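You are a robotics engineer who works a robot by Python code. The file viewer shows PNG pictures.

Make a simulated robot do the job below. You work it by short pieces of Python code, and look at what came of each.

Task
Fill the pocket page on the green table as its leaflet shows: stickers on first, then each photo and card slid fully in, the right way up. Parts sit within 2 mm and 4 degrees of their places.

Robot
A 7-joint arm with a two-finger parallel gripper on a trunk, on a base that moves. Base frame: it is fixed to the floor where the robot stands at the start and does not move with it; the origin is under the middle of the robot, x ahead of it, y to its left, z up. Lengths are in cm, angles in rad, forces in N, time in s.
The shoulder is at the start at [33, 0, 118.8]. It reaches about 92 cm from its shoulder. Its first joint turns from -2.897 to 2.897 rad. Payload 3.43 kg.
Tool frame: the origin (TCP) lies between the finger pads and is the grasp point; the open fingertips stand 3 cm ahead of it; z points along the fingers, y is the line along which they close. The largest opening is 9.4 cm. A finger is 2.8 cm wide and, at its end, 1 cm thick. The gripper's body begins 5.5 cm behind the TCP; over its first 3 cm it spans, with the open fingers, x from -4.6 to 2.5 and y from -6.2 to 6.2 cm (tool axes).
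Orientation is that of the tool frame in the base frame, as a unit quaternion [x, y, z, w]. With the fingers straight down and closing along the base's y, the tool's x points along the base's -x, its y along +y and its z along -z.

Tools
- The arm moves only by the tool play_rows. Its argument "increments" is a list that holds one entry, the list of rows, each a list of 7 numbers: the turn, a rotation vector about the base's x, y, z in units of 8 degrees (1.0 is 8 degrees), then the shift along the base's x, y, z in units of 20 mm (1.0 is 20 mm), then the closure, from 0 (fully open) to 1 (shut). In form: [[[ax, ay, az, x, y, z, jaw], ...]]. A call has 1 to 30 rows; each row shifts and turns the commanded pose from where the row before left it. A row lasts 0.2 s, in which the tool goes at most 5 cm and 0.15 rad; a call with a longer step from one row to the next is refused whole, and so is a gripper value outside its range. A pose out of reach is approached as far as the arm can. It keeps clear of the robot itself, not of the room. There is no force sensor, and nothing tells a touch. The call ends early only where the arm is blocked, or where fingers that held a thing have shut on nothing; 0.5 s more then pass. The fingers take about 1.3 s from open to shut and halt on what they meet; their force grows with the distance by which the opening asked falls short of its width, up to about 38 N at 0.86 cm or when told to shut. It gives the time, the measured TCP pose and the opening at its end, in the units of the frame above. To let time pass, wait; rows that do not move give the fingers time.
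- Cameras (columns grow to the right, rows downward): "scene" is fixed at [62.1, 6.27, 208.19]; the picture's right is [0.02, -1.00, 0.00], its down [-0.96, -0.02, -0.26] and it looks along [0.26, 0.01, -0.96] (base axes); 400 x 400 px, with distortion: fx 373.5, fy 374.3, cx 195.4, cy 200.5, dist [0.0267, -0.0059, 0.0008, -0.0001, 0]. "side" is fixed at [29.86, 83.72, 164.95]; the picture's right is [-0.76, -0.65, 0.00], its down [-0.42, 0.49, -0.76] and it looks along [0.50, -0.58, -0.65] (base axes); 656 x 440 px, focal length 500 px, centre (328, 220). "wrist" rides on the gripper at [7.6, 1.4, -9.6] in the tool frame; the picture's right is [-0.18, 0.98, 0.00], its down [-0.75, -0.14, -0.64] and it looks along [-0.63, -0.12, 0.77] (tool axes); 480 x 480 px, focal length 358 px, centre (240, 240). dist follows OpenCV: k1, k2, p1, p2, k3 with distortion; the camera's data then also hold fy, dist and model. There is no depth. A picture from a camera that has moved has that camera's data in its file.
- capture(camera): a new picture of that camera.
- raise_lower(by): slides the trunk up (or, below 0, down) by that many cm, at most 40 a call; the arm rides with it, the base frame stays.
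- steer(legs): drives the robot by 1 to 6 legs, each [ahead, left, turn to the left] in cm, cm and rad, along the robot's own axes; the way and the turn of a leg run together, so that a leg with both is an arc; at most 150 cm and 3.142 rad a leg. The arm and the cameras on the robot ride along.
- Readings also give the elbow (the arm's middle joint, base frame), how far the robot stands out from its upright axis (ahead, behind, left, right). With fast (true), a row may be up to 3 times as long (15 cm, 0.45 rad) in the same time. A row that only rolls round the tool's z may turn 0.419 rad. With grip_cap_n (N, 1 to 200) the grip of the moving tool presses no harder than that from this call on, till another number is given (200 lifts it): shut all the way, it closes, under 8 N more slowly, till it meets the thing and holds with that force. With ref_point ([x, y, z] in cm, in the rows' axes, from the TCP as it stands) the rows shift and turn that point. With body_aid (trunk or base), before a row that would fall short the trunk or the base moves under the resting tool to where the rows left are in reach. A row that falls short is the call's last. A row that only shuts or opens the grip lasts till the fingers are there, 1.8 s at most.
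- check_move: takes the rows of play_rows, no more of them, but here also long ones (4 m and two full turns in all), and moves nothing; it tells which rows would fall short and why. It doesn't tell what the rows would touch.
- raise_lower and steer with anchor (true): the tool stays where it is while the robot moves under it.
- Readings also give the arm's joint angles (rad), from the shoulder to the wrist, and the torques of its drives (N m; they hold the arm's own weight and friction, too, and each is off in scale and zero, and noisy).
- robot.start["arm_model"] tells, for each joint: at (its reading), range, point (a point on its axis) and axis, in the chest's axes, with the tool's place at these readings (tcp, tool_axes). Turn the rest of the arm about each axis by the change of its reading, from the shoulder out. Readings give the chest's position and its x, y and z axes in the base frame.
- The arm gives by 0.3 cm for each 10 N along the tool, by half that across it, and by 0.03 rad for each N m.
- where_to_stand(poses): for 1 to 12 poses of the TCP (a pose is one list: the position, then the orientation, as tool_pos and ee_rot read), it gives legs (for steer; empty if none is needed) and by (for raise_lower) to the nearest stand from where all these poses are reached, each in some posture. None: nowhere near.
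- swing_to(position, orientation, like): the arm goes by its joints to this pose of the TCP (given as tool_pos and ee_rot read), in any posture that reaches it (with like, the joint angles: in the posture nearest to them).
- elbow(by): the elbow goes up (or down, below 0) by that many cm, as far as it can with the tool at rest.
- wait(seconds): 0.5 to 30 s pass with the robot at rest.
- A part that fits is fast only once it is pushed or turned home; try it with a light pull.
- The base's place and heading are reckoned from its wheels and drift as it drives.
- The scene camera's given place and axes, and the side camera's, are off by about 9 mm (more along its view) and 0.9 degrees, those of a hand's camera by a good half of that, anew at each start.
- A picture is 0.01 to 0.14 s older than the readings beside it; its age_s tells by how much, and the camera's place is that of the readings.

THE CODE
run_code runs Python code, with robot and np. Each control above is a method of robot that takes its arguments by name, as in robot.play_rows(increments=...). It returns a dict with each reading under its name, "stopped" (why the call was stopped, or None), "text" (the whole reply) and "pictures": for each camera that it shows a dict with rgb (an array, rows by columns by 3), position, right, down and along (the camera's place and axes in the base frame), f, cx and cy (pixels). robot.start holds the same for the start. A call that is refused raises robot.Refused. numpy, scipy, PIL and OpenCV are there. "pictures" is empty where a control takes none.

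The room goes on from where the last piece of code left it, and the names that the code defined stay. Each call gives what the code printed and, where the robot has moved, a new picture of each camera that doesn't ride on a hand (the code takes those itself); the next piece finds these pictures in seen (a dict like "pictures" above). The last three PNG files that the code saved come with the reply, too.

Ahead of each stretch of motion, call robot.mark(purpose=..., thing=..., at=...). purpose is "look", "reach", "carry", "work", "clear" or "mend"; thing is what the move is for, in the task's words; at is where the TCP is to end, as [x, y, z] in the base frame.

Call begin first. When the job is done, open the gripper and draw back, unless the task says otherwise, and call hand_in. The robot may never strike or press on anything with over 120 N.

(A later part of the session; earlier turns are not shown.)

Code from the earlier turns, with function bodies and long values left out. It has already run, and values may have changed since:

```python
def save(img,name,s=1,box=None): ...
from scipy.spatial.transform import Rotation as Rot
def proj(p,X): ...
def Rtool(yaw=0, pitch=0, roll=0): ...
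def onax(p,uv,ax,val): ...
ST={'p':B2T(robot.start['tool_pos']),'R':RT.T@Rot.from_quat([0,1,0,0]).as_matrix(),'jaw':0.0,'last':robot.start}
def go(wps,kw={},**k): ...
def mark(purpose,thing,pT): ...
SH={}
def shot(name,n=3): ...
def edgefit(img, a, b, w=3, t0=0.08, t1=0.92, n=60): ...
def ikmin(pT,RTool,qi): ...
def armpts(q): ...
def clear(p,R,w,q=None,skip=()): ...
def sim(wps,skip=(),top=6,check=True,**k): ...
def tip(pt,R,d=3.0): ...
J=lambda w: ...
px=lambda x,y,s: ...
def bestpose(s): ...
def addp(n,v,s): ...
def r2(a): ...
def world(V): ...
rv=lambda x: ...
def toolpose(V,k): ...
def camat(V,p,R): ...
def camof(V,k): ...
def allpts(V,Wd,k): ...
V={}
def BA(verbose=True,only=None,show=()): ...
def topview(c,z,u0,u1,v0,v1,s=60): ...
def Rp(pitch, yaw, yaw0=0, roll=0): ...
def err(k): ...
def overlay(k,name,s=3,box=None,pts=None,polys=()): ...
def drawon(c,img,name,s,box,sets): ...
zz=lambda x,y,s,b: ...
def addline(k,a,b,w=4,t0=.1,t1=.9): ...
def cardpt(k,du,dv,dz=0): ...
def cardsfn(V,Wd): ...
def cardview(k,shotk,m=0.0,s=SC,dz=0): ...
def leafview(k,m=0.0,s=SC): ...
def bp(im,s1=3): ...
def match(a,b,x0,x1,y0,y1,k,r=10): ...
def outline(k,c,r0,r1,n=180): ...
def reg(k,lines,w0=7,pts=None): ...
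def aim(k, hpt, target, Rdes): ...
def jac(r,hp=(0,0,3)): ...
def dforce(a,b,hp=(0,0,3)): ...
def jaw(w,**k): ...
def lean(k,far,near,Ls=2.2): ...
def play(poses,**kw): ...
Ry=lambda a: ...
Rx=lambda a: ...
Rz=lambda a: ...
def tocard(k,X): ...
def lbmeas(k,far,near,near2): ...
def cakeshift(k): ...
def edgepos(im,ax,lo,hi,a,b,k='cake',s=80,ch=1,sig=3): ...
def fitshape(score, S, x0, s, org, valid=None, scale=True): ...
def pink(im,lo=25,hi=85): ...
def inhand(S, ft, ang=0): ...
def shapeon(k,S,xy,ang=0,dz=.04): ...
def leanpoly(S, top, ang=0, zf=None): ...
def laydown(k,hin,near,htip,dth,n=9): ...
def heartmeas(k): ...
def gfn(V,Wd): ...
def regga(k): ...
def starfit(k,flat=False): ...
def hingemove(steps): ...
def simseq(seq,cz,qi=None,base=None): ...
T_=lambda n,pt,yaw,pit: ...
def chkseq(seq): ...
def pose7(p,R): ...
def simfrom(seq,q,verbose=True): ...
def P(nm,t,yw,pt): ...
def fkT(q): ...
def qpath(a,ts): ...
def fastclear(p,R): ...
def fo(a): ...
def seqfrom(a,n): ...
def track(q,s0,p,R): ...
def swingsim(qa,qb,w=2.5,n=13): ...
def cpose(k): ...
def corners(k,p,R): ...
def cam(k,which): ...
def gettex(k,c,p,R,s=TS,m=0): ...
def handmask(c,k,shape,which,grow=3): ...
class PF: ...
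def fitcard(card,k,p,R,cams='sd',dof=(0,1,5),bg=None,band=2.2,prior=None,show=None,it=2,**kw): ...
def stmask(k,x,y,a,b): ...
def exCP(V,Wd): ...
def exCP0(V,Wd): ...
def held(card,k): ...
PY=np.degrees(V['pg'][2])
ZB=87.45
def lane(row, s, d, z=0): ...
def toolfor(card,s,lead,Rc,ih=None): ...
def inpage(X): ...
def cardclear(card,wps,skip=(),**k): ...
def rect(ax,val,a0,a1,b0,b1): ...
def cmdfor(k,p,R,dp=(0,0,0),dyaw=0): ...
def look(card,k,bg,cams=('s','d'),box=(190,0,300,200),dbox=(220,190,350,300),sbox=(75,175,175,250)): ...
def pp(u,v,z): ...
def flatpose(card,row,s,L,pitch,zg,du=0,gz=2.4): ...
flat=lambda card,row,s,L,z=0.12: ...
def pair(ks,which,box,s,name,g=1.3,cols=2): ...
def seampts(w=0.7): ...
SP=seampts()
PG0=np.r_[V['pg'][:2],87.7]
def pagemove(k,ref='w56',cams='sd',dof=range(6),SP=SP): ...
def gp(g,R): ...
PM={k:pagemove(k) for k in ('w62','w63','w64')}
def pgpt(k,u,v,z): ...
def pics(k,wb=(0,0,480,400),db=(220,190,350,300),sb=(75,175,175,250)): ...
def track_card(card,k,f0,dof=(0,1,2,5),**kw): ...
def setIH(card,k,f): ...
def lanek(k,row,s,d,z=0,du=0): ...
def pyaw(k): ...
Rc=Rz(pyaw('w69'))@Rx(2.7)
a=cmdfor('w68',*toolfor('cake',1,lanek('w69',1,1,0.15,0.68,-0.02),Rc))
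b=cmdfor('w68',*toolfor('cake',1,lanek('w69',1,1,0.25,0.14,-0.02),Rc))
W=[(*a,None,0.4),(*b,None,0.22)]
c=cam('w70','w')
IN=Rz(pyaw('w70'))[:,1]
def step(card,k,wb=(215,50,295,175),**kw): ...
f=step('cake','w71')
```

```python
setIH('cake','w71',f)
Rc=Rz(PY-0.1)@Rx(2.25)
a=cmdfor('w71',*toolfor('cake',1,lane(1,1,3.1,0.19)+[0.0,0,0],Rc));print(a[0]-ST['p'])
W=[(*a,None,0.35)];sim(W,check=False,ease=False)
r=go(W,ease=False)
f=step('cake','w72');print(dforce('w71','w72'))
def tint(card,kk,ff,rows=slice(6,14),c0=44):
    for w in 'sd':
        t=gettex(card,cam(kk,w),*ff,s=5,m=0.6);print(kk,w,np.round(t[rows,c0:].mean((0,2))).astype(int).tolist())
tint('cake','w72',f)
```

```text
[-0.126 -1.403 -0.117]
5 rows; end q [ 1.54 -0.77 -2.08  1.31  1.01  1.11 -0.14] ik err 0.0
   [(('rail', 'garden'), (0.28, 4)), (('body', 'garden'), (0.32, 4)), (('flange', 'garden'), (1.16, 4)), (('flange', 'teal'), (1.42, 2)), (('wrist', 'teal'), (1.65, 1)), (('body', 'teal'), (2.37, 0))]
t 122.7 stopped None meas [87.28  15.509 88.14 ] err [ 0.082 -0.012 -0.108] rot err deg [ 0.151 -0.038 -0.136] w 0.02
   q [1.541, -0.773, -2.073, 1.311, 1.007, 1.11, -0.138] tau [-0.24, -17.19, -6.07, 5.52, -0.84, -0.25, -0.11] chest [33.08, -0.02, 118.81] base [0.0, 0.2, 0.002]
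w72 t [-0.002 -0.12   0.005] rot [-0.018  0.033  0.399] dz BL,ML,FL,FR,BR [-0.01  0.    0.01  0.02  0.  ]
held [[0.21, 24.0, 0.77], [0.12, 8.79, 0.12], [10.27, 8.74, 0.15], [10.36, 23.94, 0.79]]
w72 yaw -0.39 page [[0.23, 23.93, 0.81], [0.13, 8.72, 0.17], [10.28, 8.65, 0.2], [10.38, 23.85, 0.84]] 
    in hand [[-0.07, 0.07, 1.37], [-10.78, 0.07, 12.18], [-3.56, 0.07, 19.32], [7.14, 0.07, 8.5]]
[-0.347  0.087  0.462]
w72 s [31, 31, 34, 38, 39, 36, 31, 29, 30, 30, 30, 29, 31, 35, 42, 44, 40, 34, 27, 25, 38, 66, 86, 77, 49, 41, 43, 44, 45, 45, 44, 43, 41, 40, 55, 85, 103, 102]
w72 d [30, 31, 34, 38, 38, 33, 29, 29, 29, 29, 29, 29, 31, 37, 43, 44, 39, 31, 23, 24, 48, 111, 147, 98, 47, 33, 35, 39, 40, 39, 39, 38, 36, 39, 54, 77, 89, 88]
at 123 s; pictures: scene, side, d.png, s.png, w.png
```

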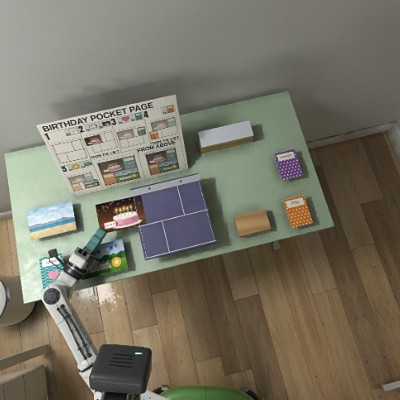

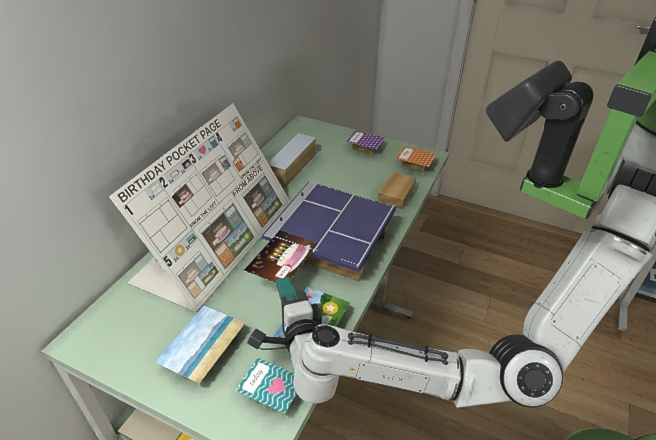

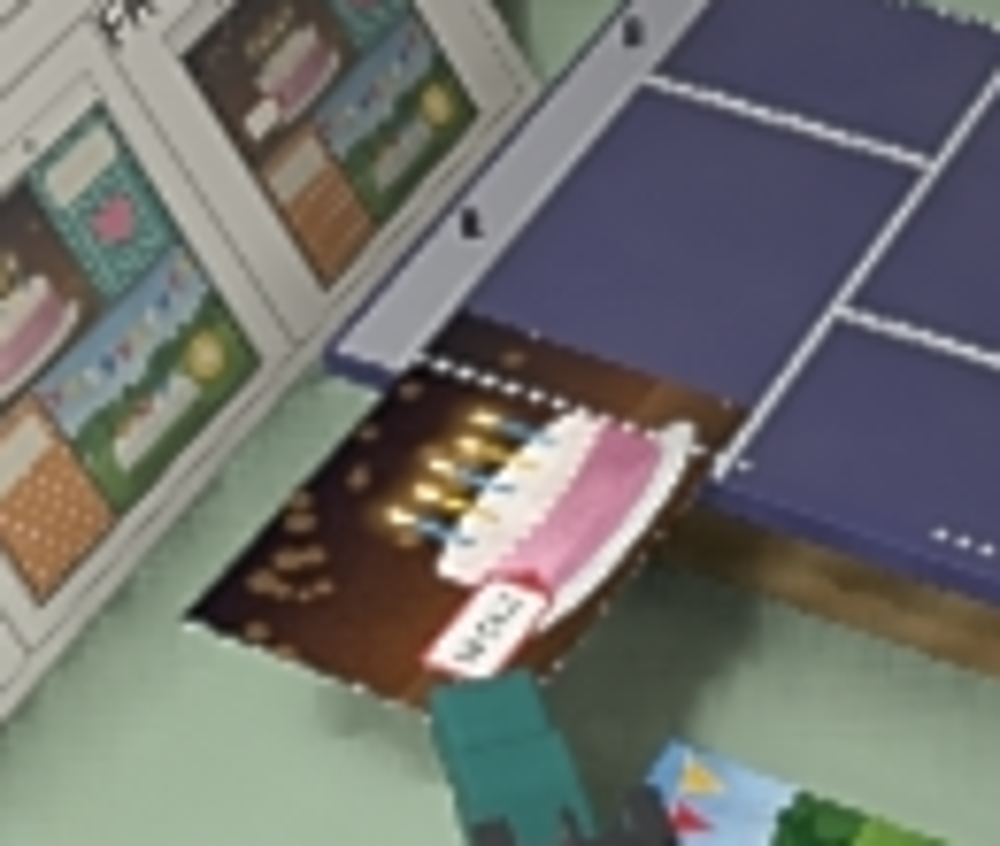

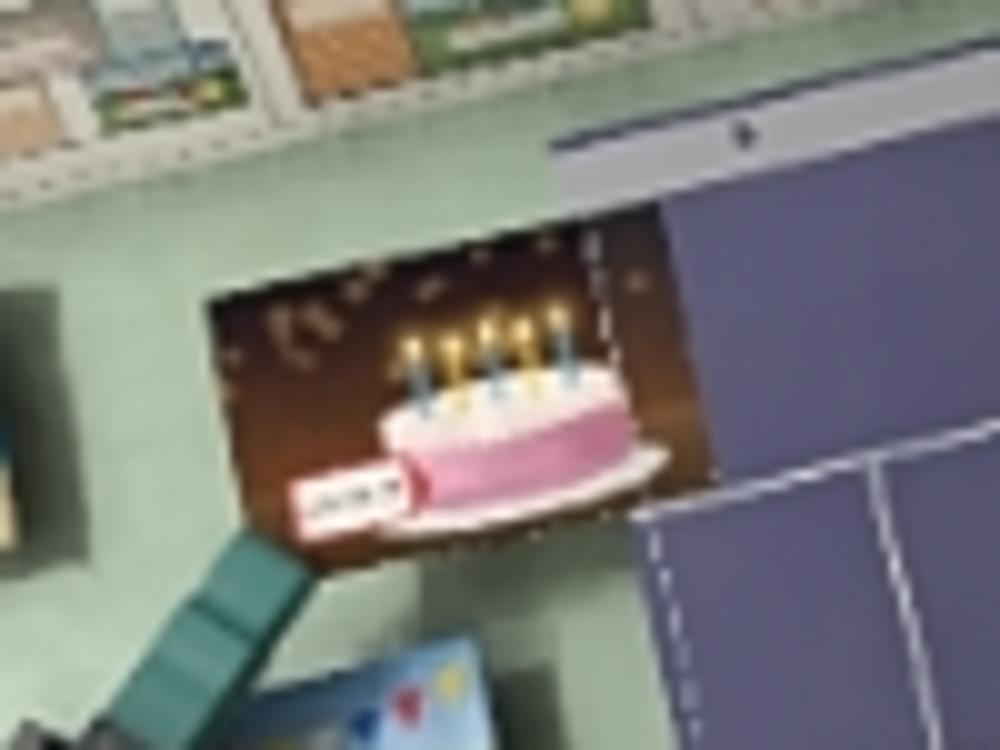

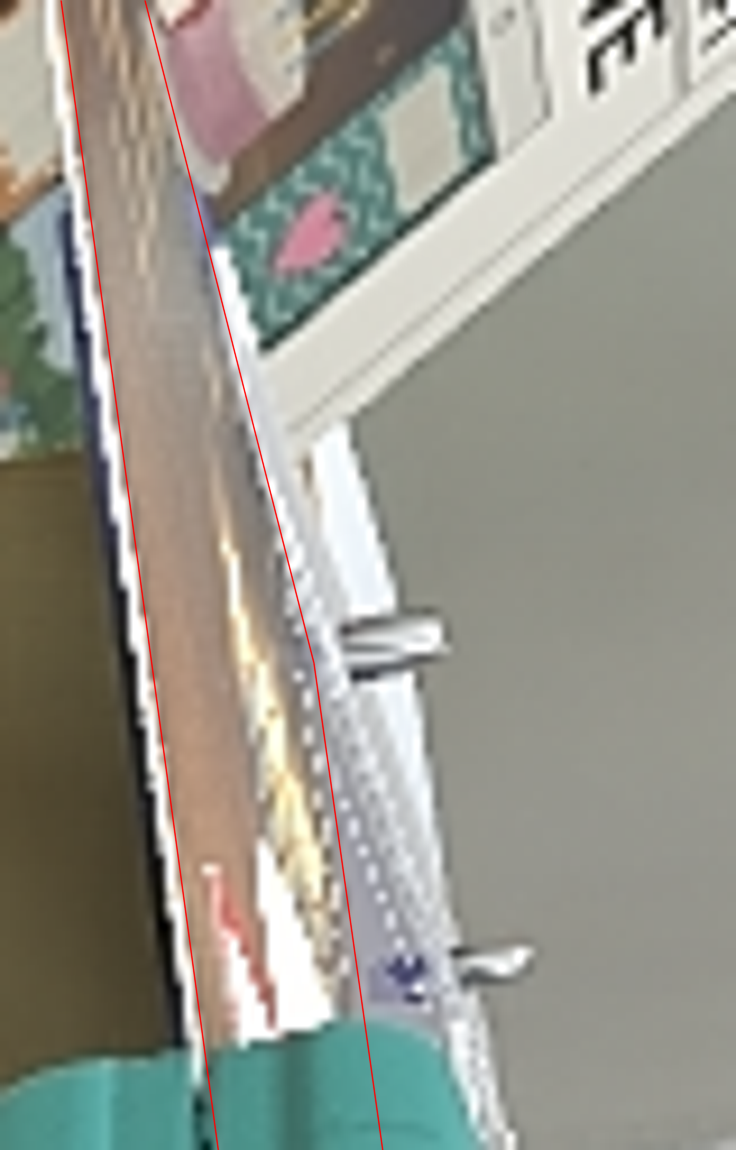

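```python
WP=3.4
def cpt(s,w=WP): return np.array([-s*1.38,w/2,2.98])   # upper pad's leading corner
def cornerpose(X,R,s=1,w=WP): return np.array(X,float)-R@cpt(s,w),R
RP=Rtool(-45,22)
mark('reach','cake photo',cornerpose(pp(5.3,24.7,-0.5),RP)[0])
jaw(2.6)
W=[(ST['p']+[0.8,2.7,0.1],Rtool(-45,5),J(WP),1.2),(*cornerpose(pp(4.0,25.0,0.6),Rtool(-45,18)),None,1.5),(*cornerpose(pp(5.3,24.7,-0.5),RP),None,1.0)];sim(W,check=False,w=0.08)
r=go(W,w=0.08)
shot('w73',6);PM['w73']=pagemove('w73')
f=track_card('cake','w73',(np.r_[f[0][:2],87.5],Rz(PY)@Rx(-1.5)),dof=(0,1,2,3,5))
pics('w73',(100,0,400,340))
```

```text
t 123.7 stopped None meas [87.292 15.516 88.11 ] err [ 0.094 -0.005 -0.138] rot err deg [-0.147  0.138 -0.244] w 2.62
   q [1.545, -0.773, -2.073, 1.306, 1.004, 1.112, -0.143] tau [0.44, -18.03, -6.25, 5.19, -0.74, -0.11, -0.1] chest [33.07, -0.02, 118.81] base [0.0, 0.2, 0.002]
9 rows; end q [ 1.68 -1.   -1.97  1.14  1.17  1.06 -0.32] ik err 0.0
   [(('rail', 'garden'), (0.38, 0)), (('body', 'garden'), (0.44, 0)), (('flange', 'garden'), (1.31, 0)), (('body', 'teal'), (1.48, 2)), (('flange', 'teal'), (1.53, 0)), (('flo', 'garden'), (1.76, 4))]
t 125.9 stopped None meas [91.837 18.82  86.54 ] err [0.043 0.117 0.05 ] rot err deg [-0.079 -0.093  0.24 ] w 3.29
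   q [1.679, -0.998, -1.967, 1.147, 1.169, 1.058, -0.321] tau [-0.48, -21.52, -7.65, 4.17, -0.39, -0.42, -0.2] chest [33.03, -0.04, 118.56] base [0.0, 0.2, 0.002]
w73 t [-0.003 -0.109  0.001] rot [-0.046  0.076  0.367] dz BL,ML,FL,FR,BR [-0.03 -0.01  0.01  0.02 -0.01]
w73 yaw -0.63 page [[0.28, 23.97, -0.36], [0.12, 8.76, 0.32], [10.26, 8.65, 0.32], [10.43, 23.86, -0.36]] 
    in hand [[-5.57, 0.64, 0.14], [-16.43, 5.25, 9.76], [-9.33, 7.94, 16.49], [1.53, 3.34, 6.87]]
at 126 s; pictures: scene, side, w.png, d.png, s.png
```

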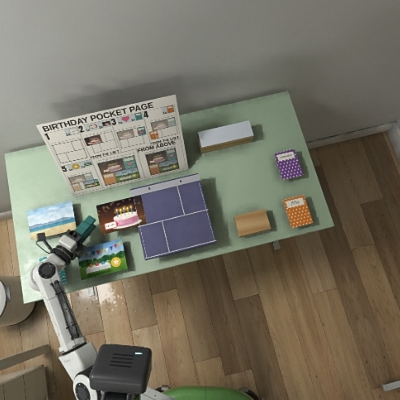

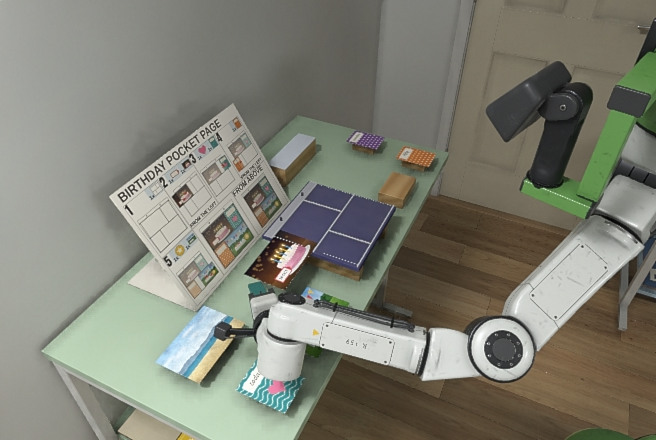

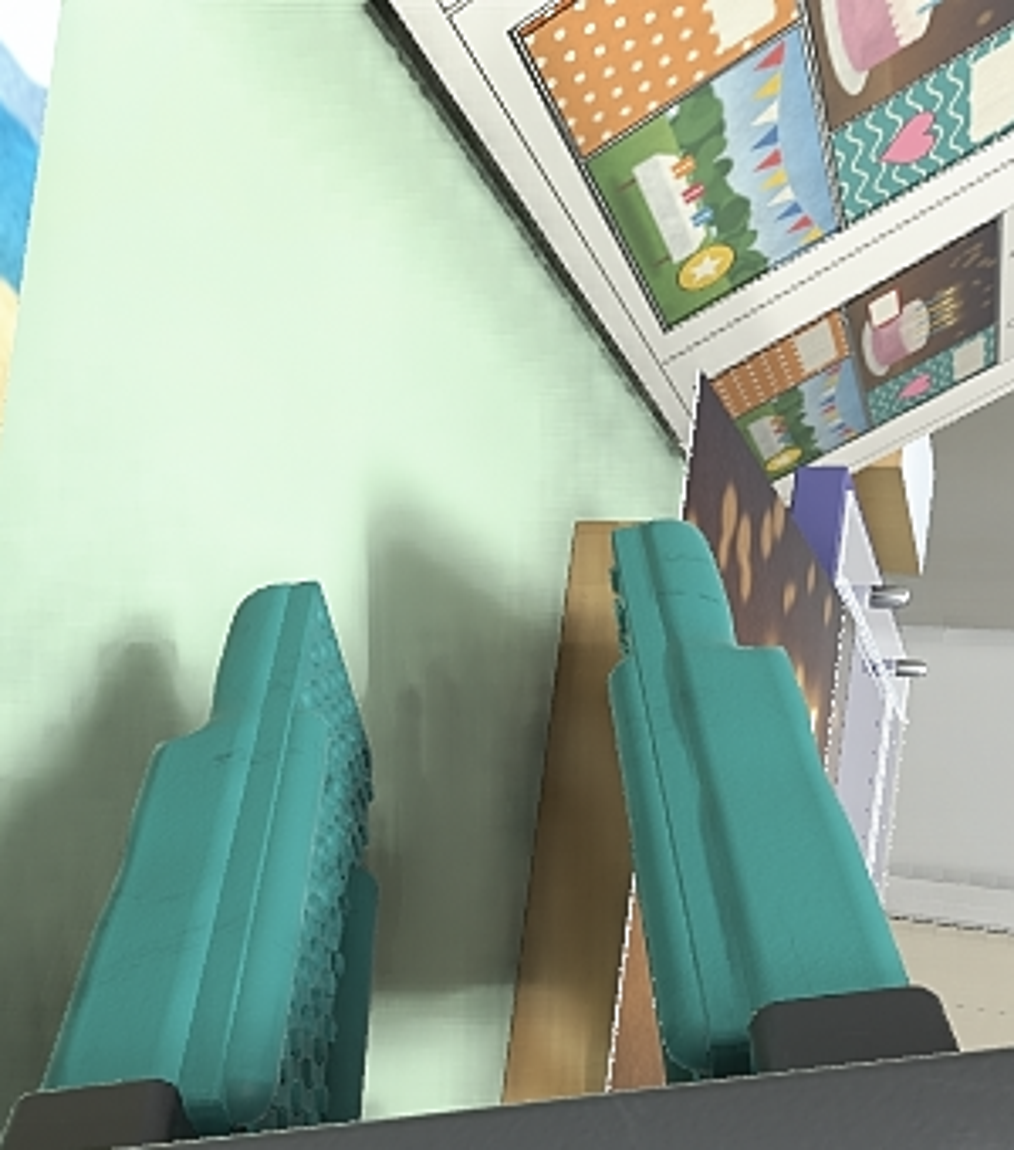

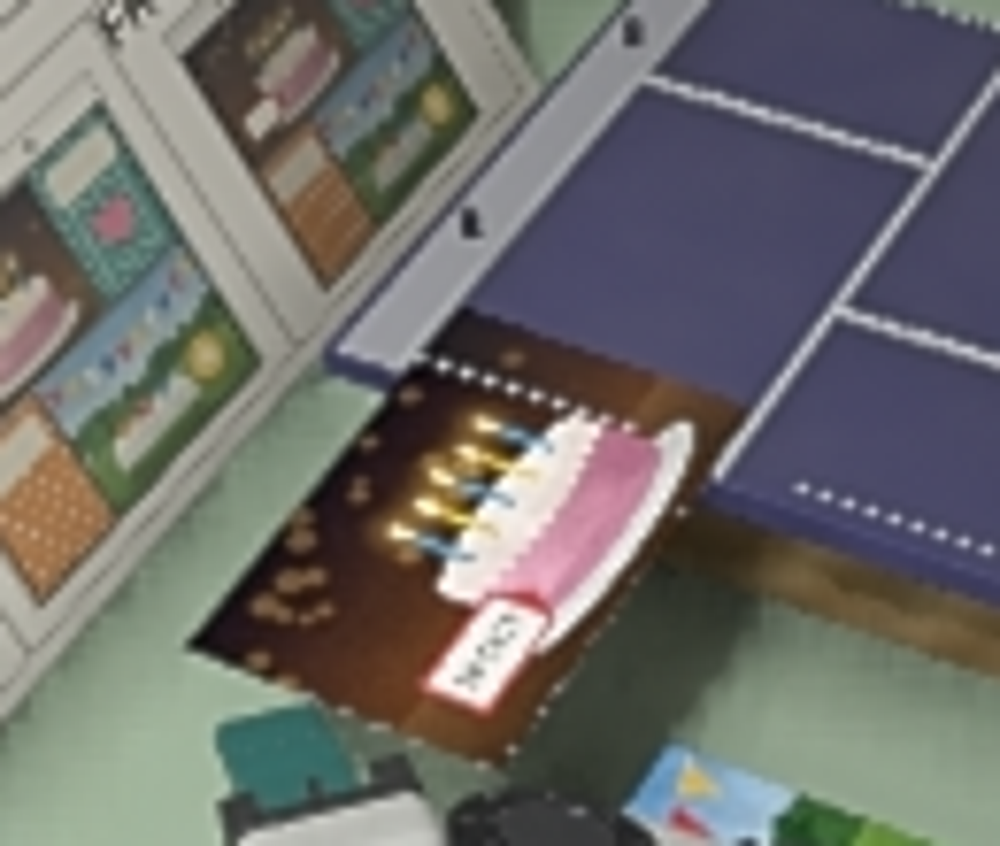

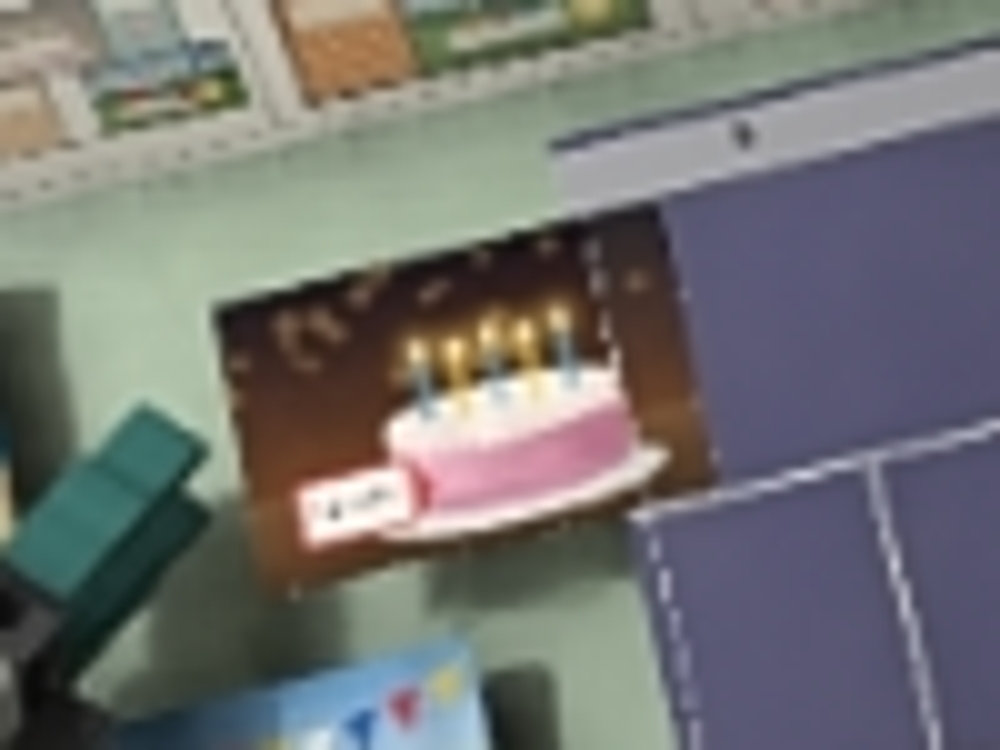

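```python
k='w73';c=cam(k,'w');p,R=toolpose(V,k);C=corners('cake',*f);uv=proj(c,C);print(uv)
X=p+R@cpt(1,SH[k]['r']['gripper_width']);print('corner',inpage(X),V['fing'])
def edgez(k,a,b,vv,w=4):
    c=cam(k,'w');l=edgefit(c['rgb'],a,b,w,0,1);out=[]
    for q in (np.array(a,float),np.array(b,float)): q=q-(q@l[:2]+l[2])*l[:2];out.append(inpage(onax(c,q,1,vv))[0])
    return np.round(out,2)
s_=1150/340
print(edgez(k,(100+697/s_,385/s_),(100+684/s_,510/s_),C[3,1]));print(edgez(k,(100+630/s_,890/s_),(100+606/s_,1080/s_),C[0,1]))
drawon(c,c['rgb'],'a.png',9,(270,100,390,220),[C,np.array([pp(13.04,11.8,0.05),pp(13.04,11.8,-1.07),pp(5,11.8,-1.07),pp(5,11.8,.05)])])
```

```text
[[279.515 327.942]
 [338.864 303.394]
 [353.369 183.621]
 [307.332 108.262]]
corner [[ 5.377 24.8   -0.481]] [1.381 2.95  0.069 0.13 ]
[[10.17 23.86 -0.36]
 [ 8.44 23.86 -0.38]]
[[ 3.22 23.96 -0.43]
 [ 0.66 23.97 -0.44]]
at 126 s; pictures: a.png
```

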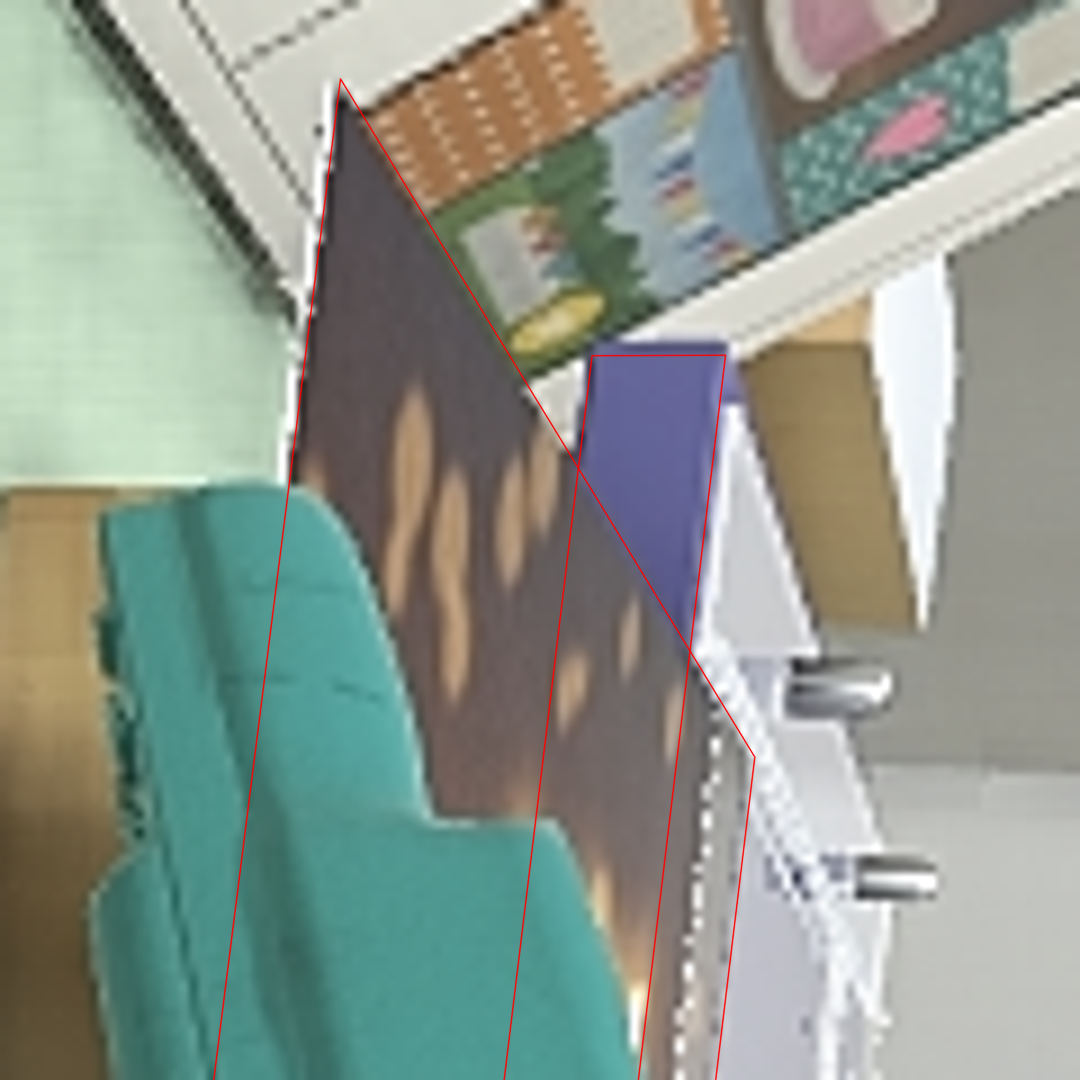

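```python
mark('work','cake photo',cornerpose(pp(5.25,11.5,0.1),RP)[0])
def cpose_cmd(k,u,v,z,R,s=1): return cmdfor(k,*cornerpose(pp(u,v,z),R,s,SH[k]['r']['gripper_width']))
W=[(*cpose_cmd('w73',5.38,24.25,-0.77,RP),None,0.5)]
for L,dz,du,sp in ((3.0,0,0,0.35),(3.6,0.16,-0.02,0.35),(5,0.35,-0.07,0.5),(7,0.46,-0.11,0.7)):
    W.append((*cpose_cmd('w73',5.42+du,24.05-(L-3),-0.74+dz,RP),None,sp))
sim(W,check=False,ease=False);r=go(W,ease=False)
def pstep(card,k,f0,s=1,wb=(180,40,420,340),dof=(0,1,2,5),**kw):
    shot(k,6);PM[k]=pagemove(k,SP=SPk);f=track_card(card,k,f0,dof=dof);p,R=toolpose(V,k);print('corner',inpage(p+R@cpt(s,SH[k]['r']['gripper_width'])));pics(k,wb,**kw);return f
SPk=SP[~((SP[:,0]>-1)&(SP[:,1]>-4.6))]
f=pstep('cake','w74',(f[0]+[0,-4,0.15],Rz(PY)@Rx(-1.0)));print(dforce('w73','w74'));tint('cake','w74',f)
```

```text
10 rows; end q [ 1.63 -0.96 -1.88  1.35  1.24  0.95 -0.46] ik err 0.0
   [(('rail', 'garden'), (0.58, 0)), (('body', 'garden'), (1.33, 0)), (('flo', 'garden'), (1.73, 0)), (('body', 'teal'), (2.41, 0)), (('flo', 'table'), (2.59, 0)), (('flo', 'beach'), (2.66, 0))]
t 128.2 stopped None meas [91.836 13.856 86.71 ] err [ 0.078 -0.101  0.014] rot err deg [-0.069  0.132  0.03 ] w 3.29
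   q [1.63, -0.958, -1.881, 1.347, 1.25, 0.955, -0.461] tau [0.75, -19.64, -8.48, 3.52, -0.31, -0.44, -0.03] chest [33.03, -0.04, 118.55] base [0.0, 0.2, 0.002]
w74 t [-0.01  -0.13   0.004] rot [-0.338  0.158  0.289] dz BL,ML,FL,FR,BR [-0.1  -0.07 -0.04  0.1   0.04]
w74 yaw -0.61 page [[0.23, 19.97, 0.02], [0.07, 4.76, 0.28], [10.22, 4.65, 0.28], [10.38, 19.86, 0.02]] 
    in hand [[-4.99, 0.62, -0.53], [-15.79, 4.89, 9.31], [-8.64, 7.63, 15.97], [2.16, 3.36, 6.14]]
corner [[ 5.347 19.92  -0.369]]
[-1.59   0.651  1.34 ]
w74 s [40, 67, 87, 78, 52, 43, 44, 44, 45, 45, 45, 45, 46, 48, 53, 55, 51, 47, 45, 44, 45, 45, 44, 44, 44, 43, 43, 43, 43, 43, 43, 42, 40, 45, 62, 85, 99, 101]
w74 d [27, 60, 125, 130, 70, 38, 33, 38, 40, 40, 39, 39, 40, 46, 49, 49, 45, 40, 39, 40, 40, 40, 40, 40, 39, 39, 38, 38, 39, 38, 37, 36, 40, 53, 72, 85, 87, 85]
at 128 s; pictures: scene, side, w.png, d.png, s.png
```

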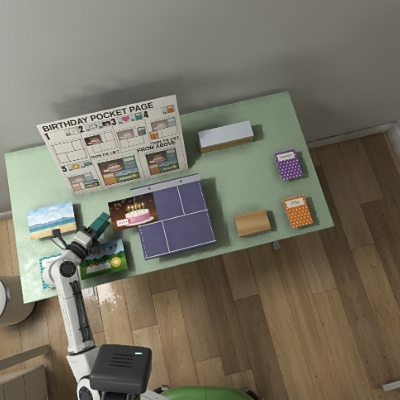

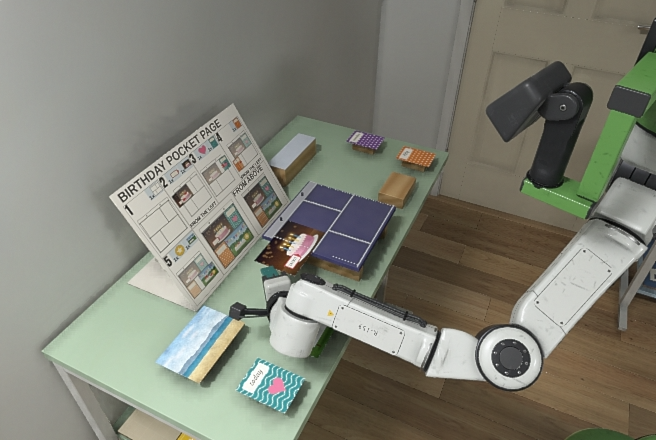

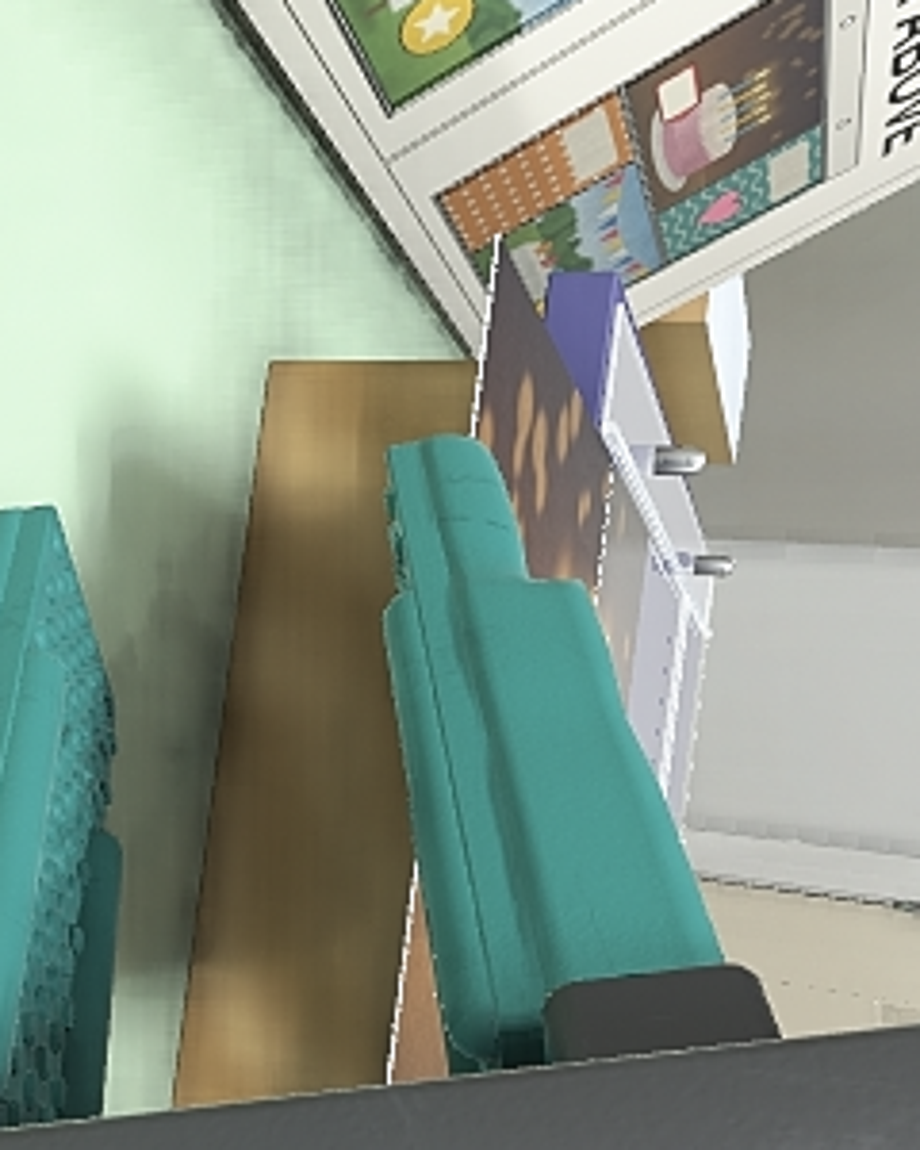

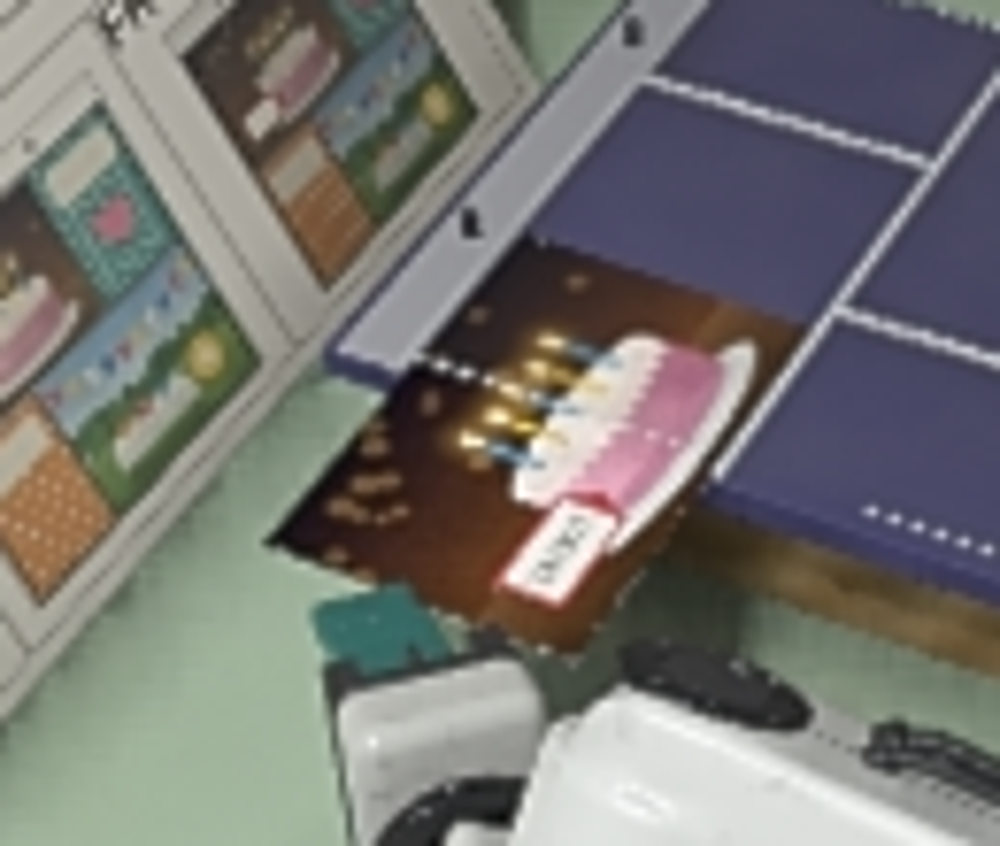

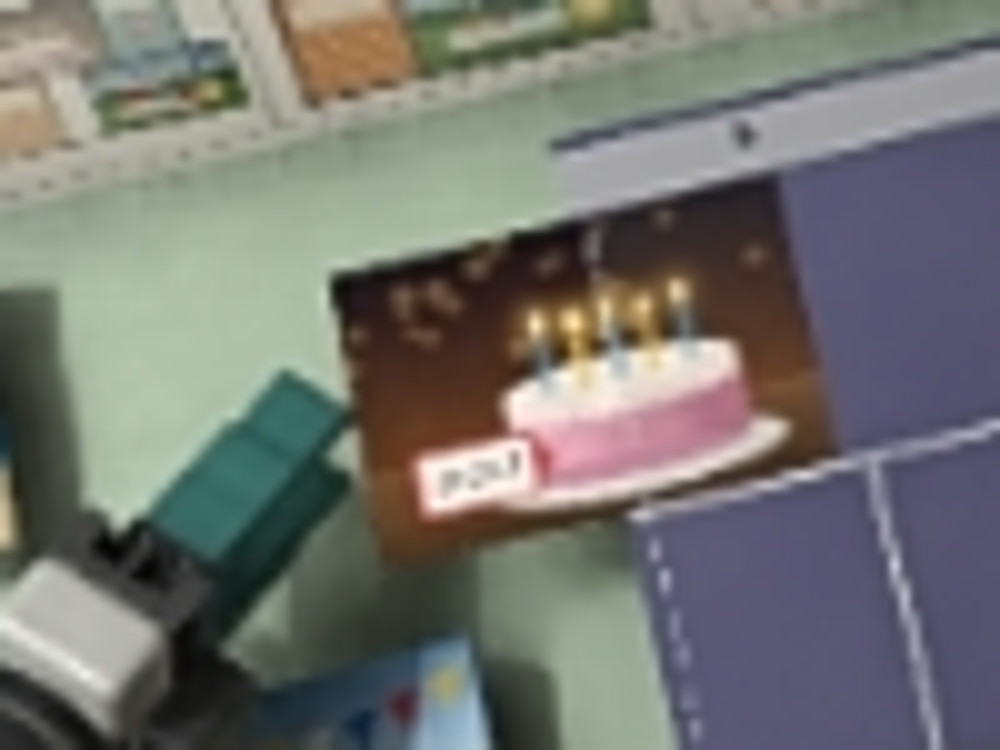

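```python
W=[(*cpose_cmd('w74',5.28,18.4,-0.28,RP),None,0.7),(*cpose_cmd('w74',5.22,16.6,-0.25,RP),None,0.5)]
r=go(W,ease=False)
f=pstep('cake','w75',(f[0]+[0,-3.3,0.05],Rz(PY)@Rx(-0.2)));print(dforce('w74','w75'))
```

```text
t 129.7 stopped None meas [91.588 10.732 86.68 ] err [-0.049  0.099 -0.127] rot err deg [-0.033  0.342 -0.123] w 3.29
   q [1.604, -0.929, -1.827, 1.468, 1.323, 0.89, -0.555] tau [0.37, -19.2, -8.72, 3.65, -0.21, -0.59, -0.08] chest [33.03, -0.04, 118.52] base [0.0, 0.2, 0.002]
w75 t [-0.011 -0.131  0.007] rot [-0.337  0.155  0.297] dz BL,ML,FL,FR,BR [-0.1  -0.06 -0.03  0.1   0.04]
w75 yaw 0.89 page [[-0.01, 16.46, 0.13], [0.22, 1.24, 0.18], [10.37, 1.4, 0.18], [10.14, 16.62, 0.13]] 
    in hand [[-5.15, 0.78, -0.39], [-15.67, 4.94, 9.8], [-8.33, 7.6, 16.29], [2.19, 3.44, 6.1]]
corner [[ 5.094 16.655 -0.345]]
[-0.631 -0.326  0.108]
at 130 s; pictures: scene, side, w.png, d.png, s.png
```

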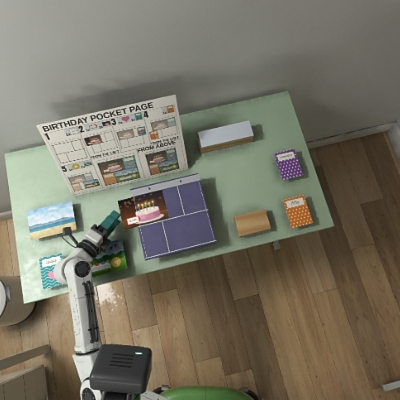

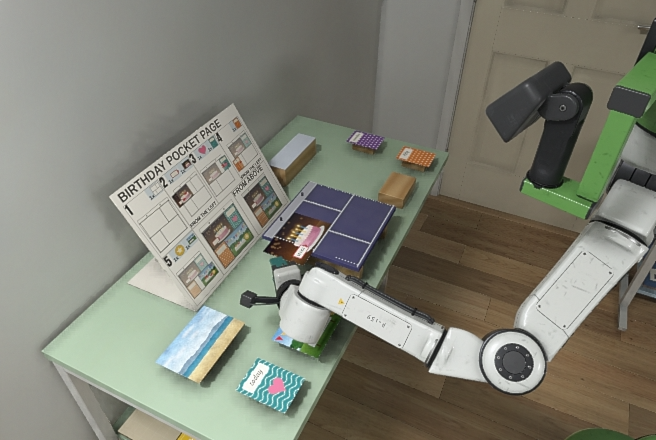

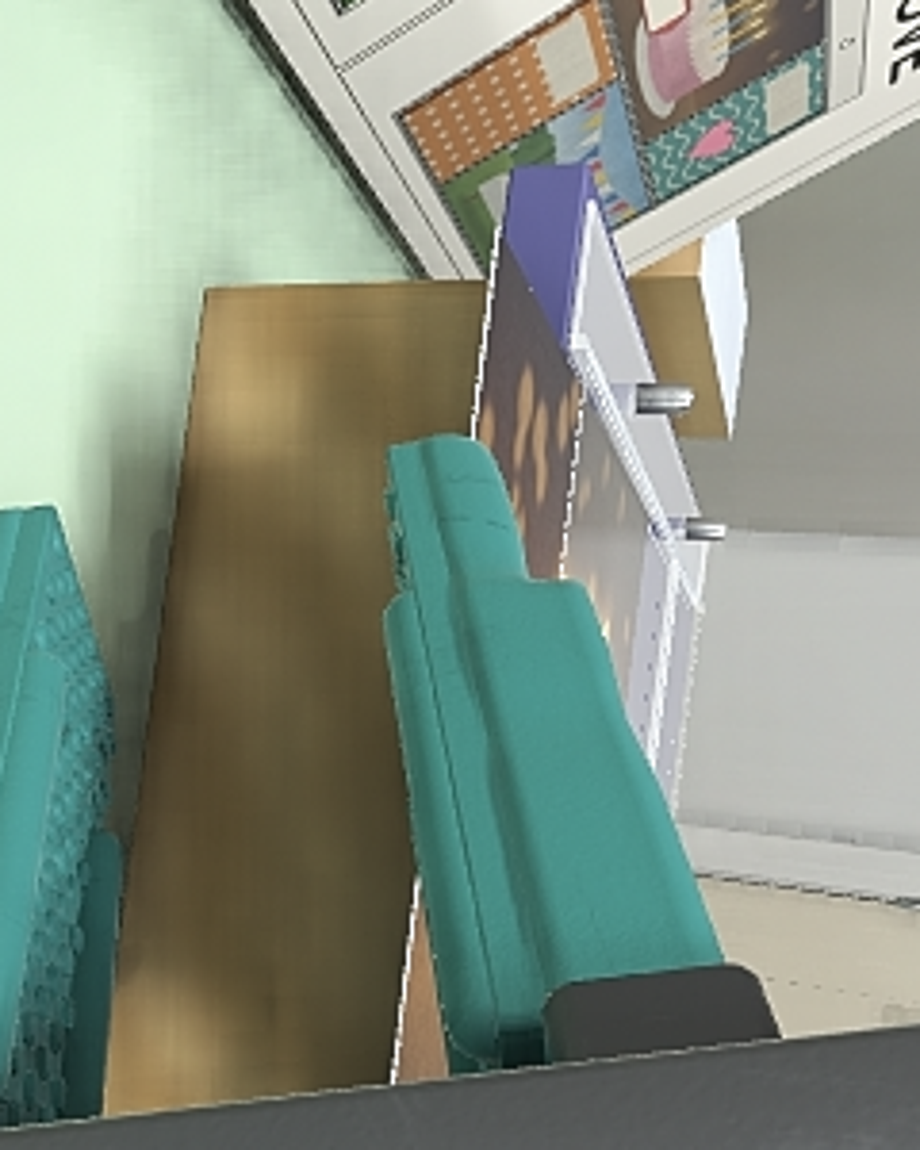

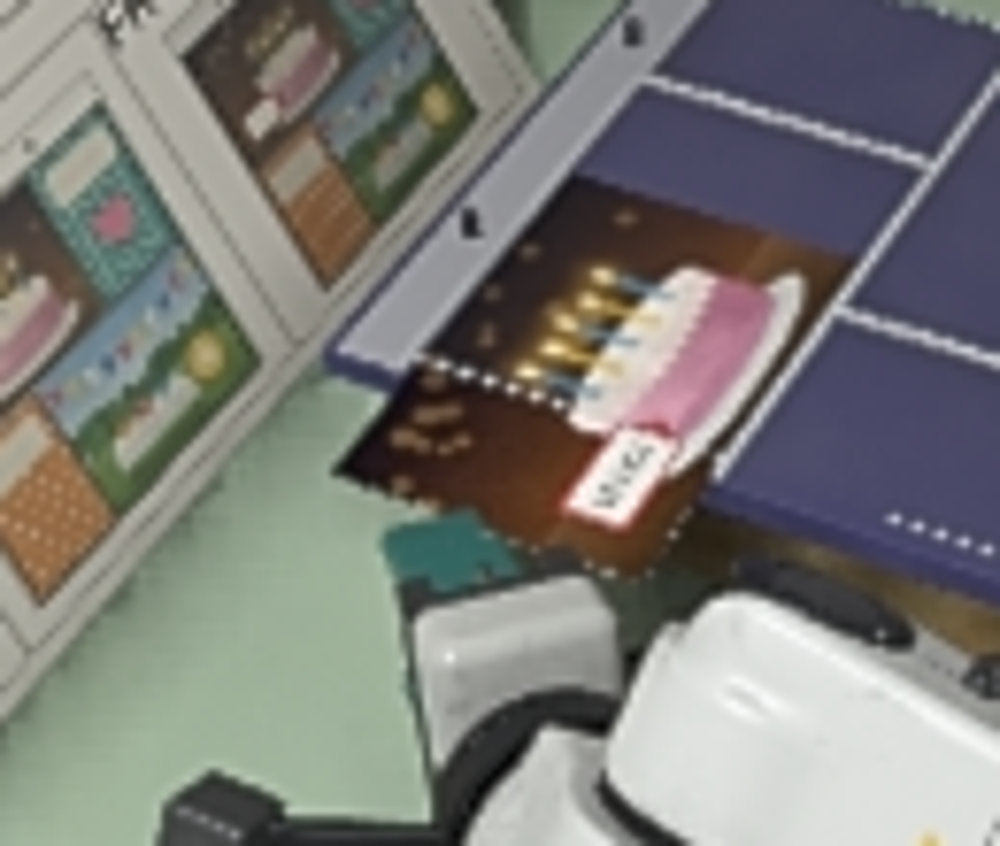

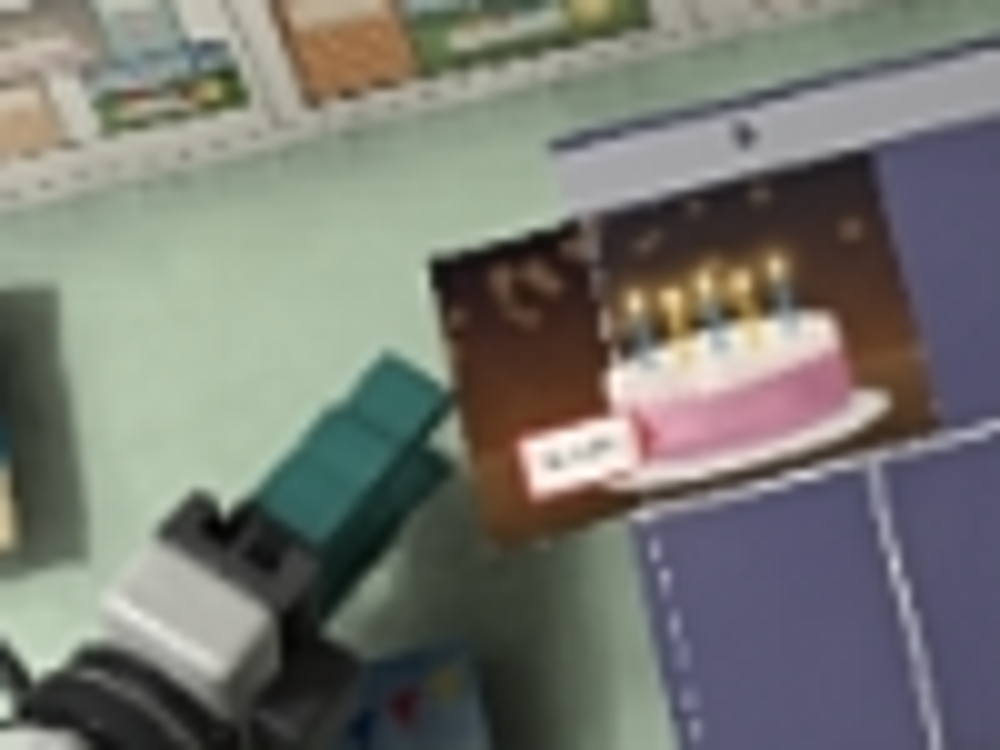

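```python
W=[(*cpose_cmd('w75',5.16,15,-0.27,RP),None,0.8),(*cpose_cmd('w75',5.2,12.05,-0.2,RP),None,0.7)];sim(W,check=False,ease=False)
r=go(W,ease=False)
f=pstep('cake','w76',(f[0]+[0,-4.6,0.0],Rz(PY+.5)));print(dforce('w75','w76'))
c=cam('w76','w');save(c['rgb'],'a.png',10,(270,50,380,170))
```

```text
7 rows; end q [ 1.59 -0.91 -1.75  1.6   1.43  0.79 -0.69] ik err 0.0
   [(('fup', 'board'), (0.12, 6)), (('rail', 'garden'), (1.16, 0)), (('body', 'garden'), (1.91, 0)), (('flo', 'garden'), (2.17, 0)), (('flo', 'board'), (2.46, 6)), (('flo', 'table'), (3.22, 0))]
t 131.4 stopped None meas [91.724  5.97  86.99 ] err [-0.027 -0.054  0.041] rot err deg [-0.217 -0.012  0.203] w 3.29
   q [1.595, -0.899, -1.759, 1.593, 1.436, 0.791, -0.686] tau [0.14, -16.94, -8.45, 4.22, 0.14, -0.72, -0.18] chest [33.03, -0.05, 118.61] base [0.0, 0.2, 0.002]
w76 t [-0.01  -0.128  0.005] rot [-0.224  0.13   0.328] dz BL,ML,FL,FR,BR [-0.07 -0.04 -0.02  0.08  0.02]
w76 yaw 0.21 page [[0.07, 12.06, 0.17], [0.13, -3.16, 0.17], [10.28, -3.12, 0.17], [10.22, 12.1, 0.17]] 
    in hand [[-5.04, 0.49, -0.54], [-15.78, 4.51, 9.46], [-8.59, 7.14, 16.12], [2.15, 3.13, 6.12]]
corner [[ 5.274 12.046 -0.052]]
[-2.379  0.334  1.892]
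at 131 s; pictures: scene, side, d.png, s.png, a.png
```

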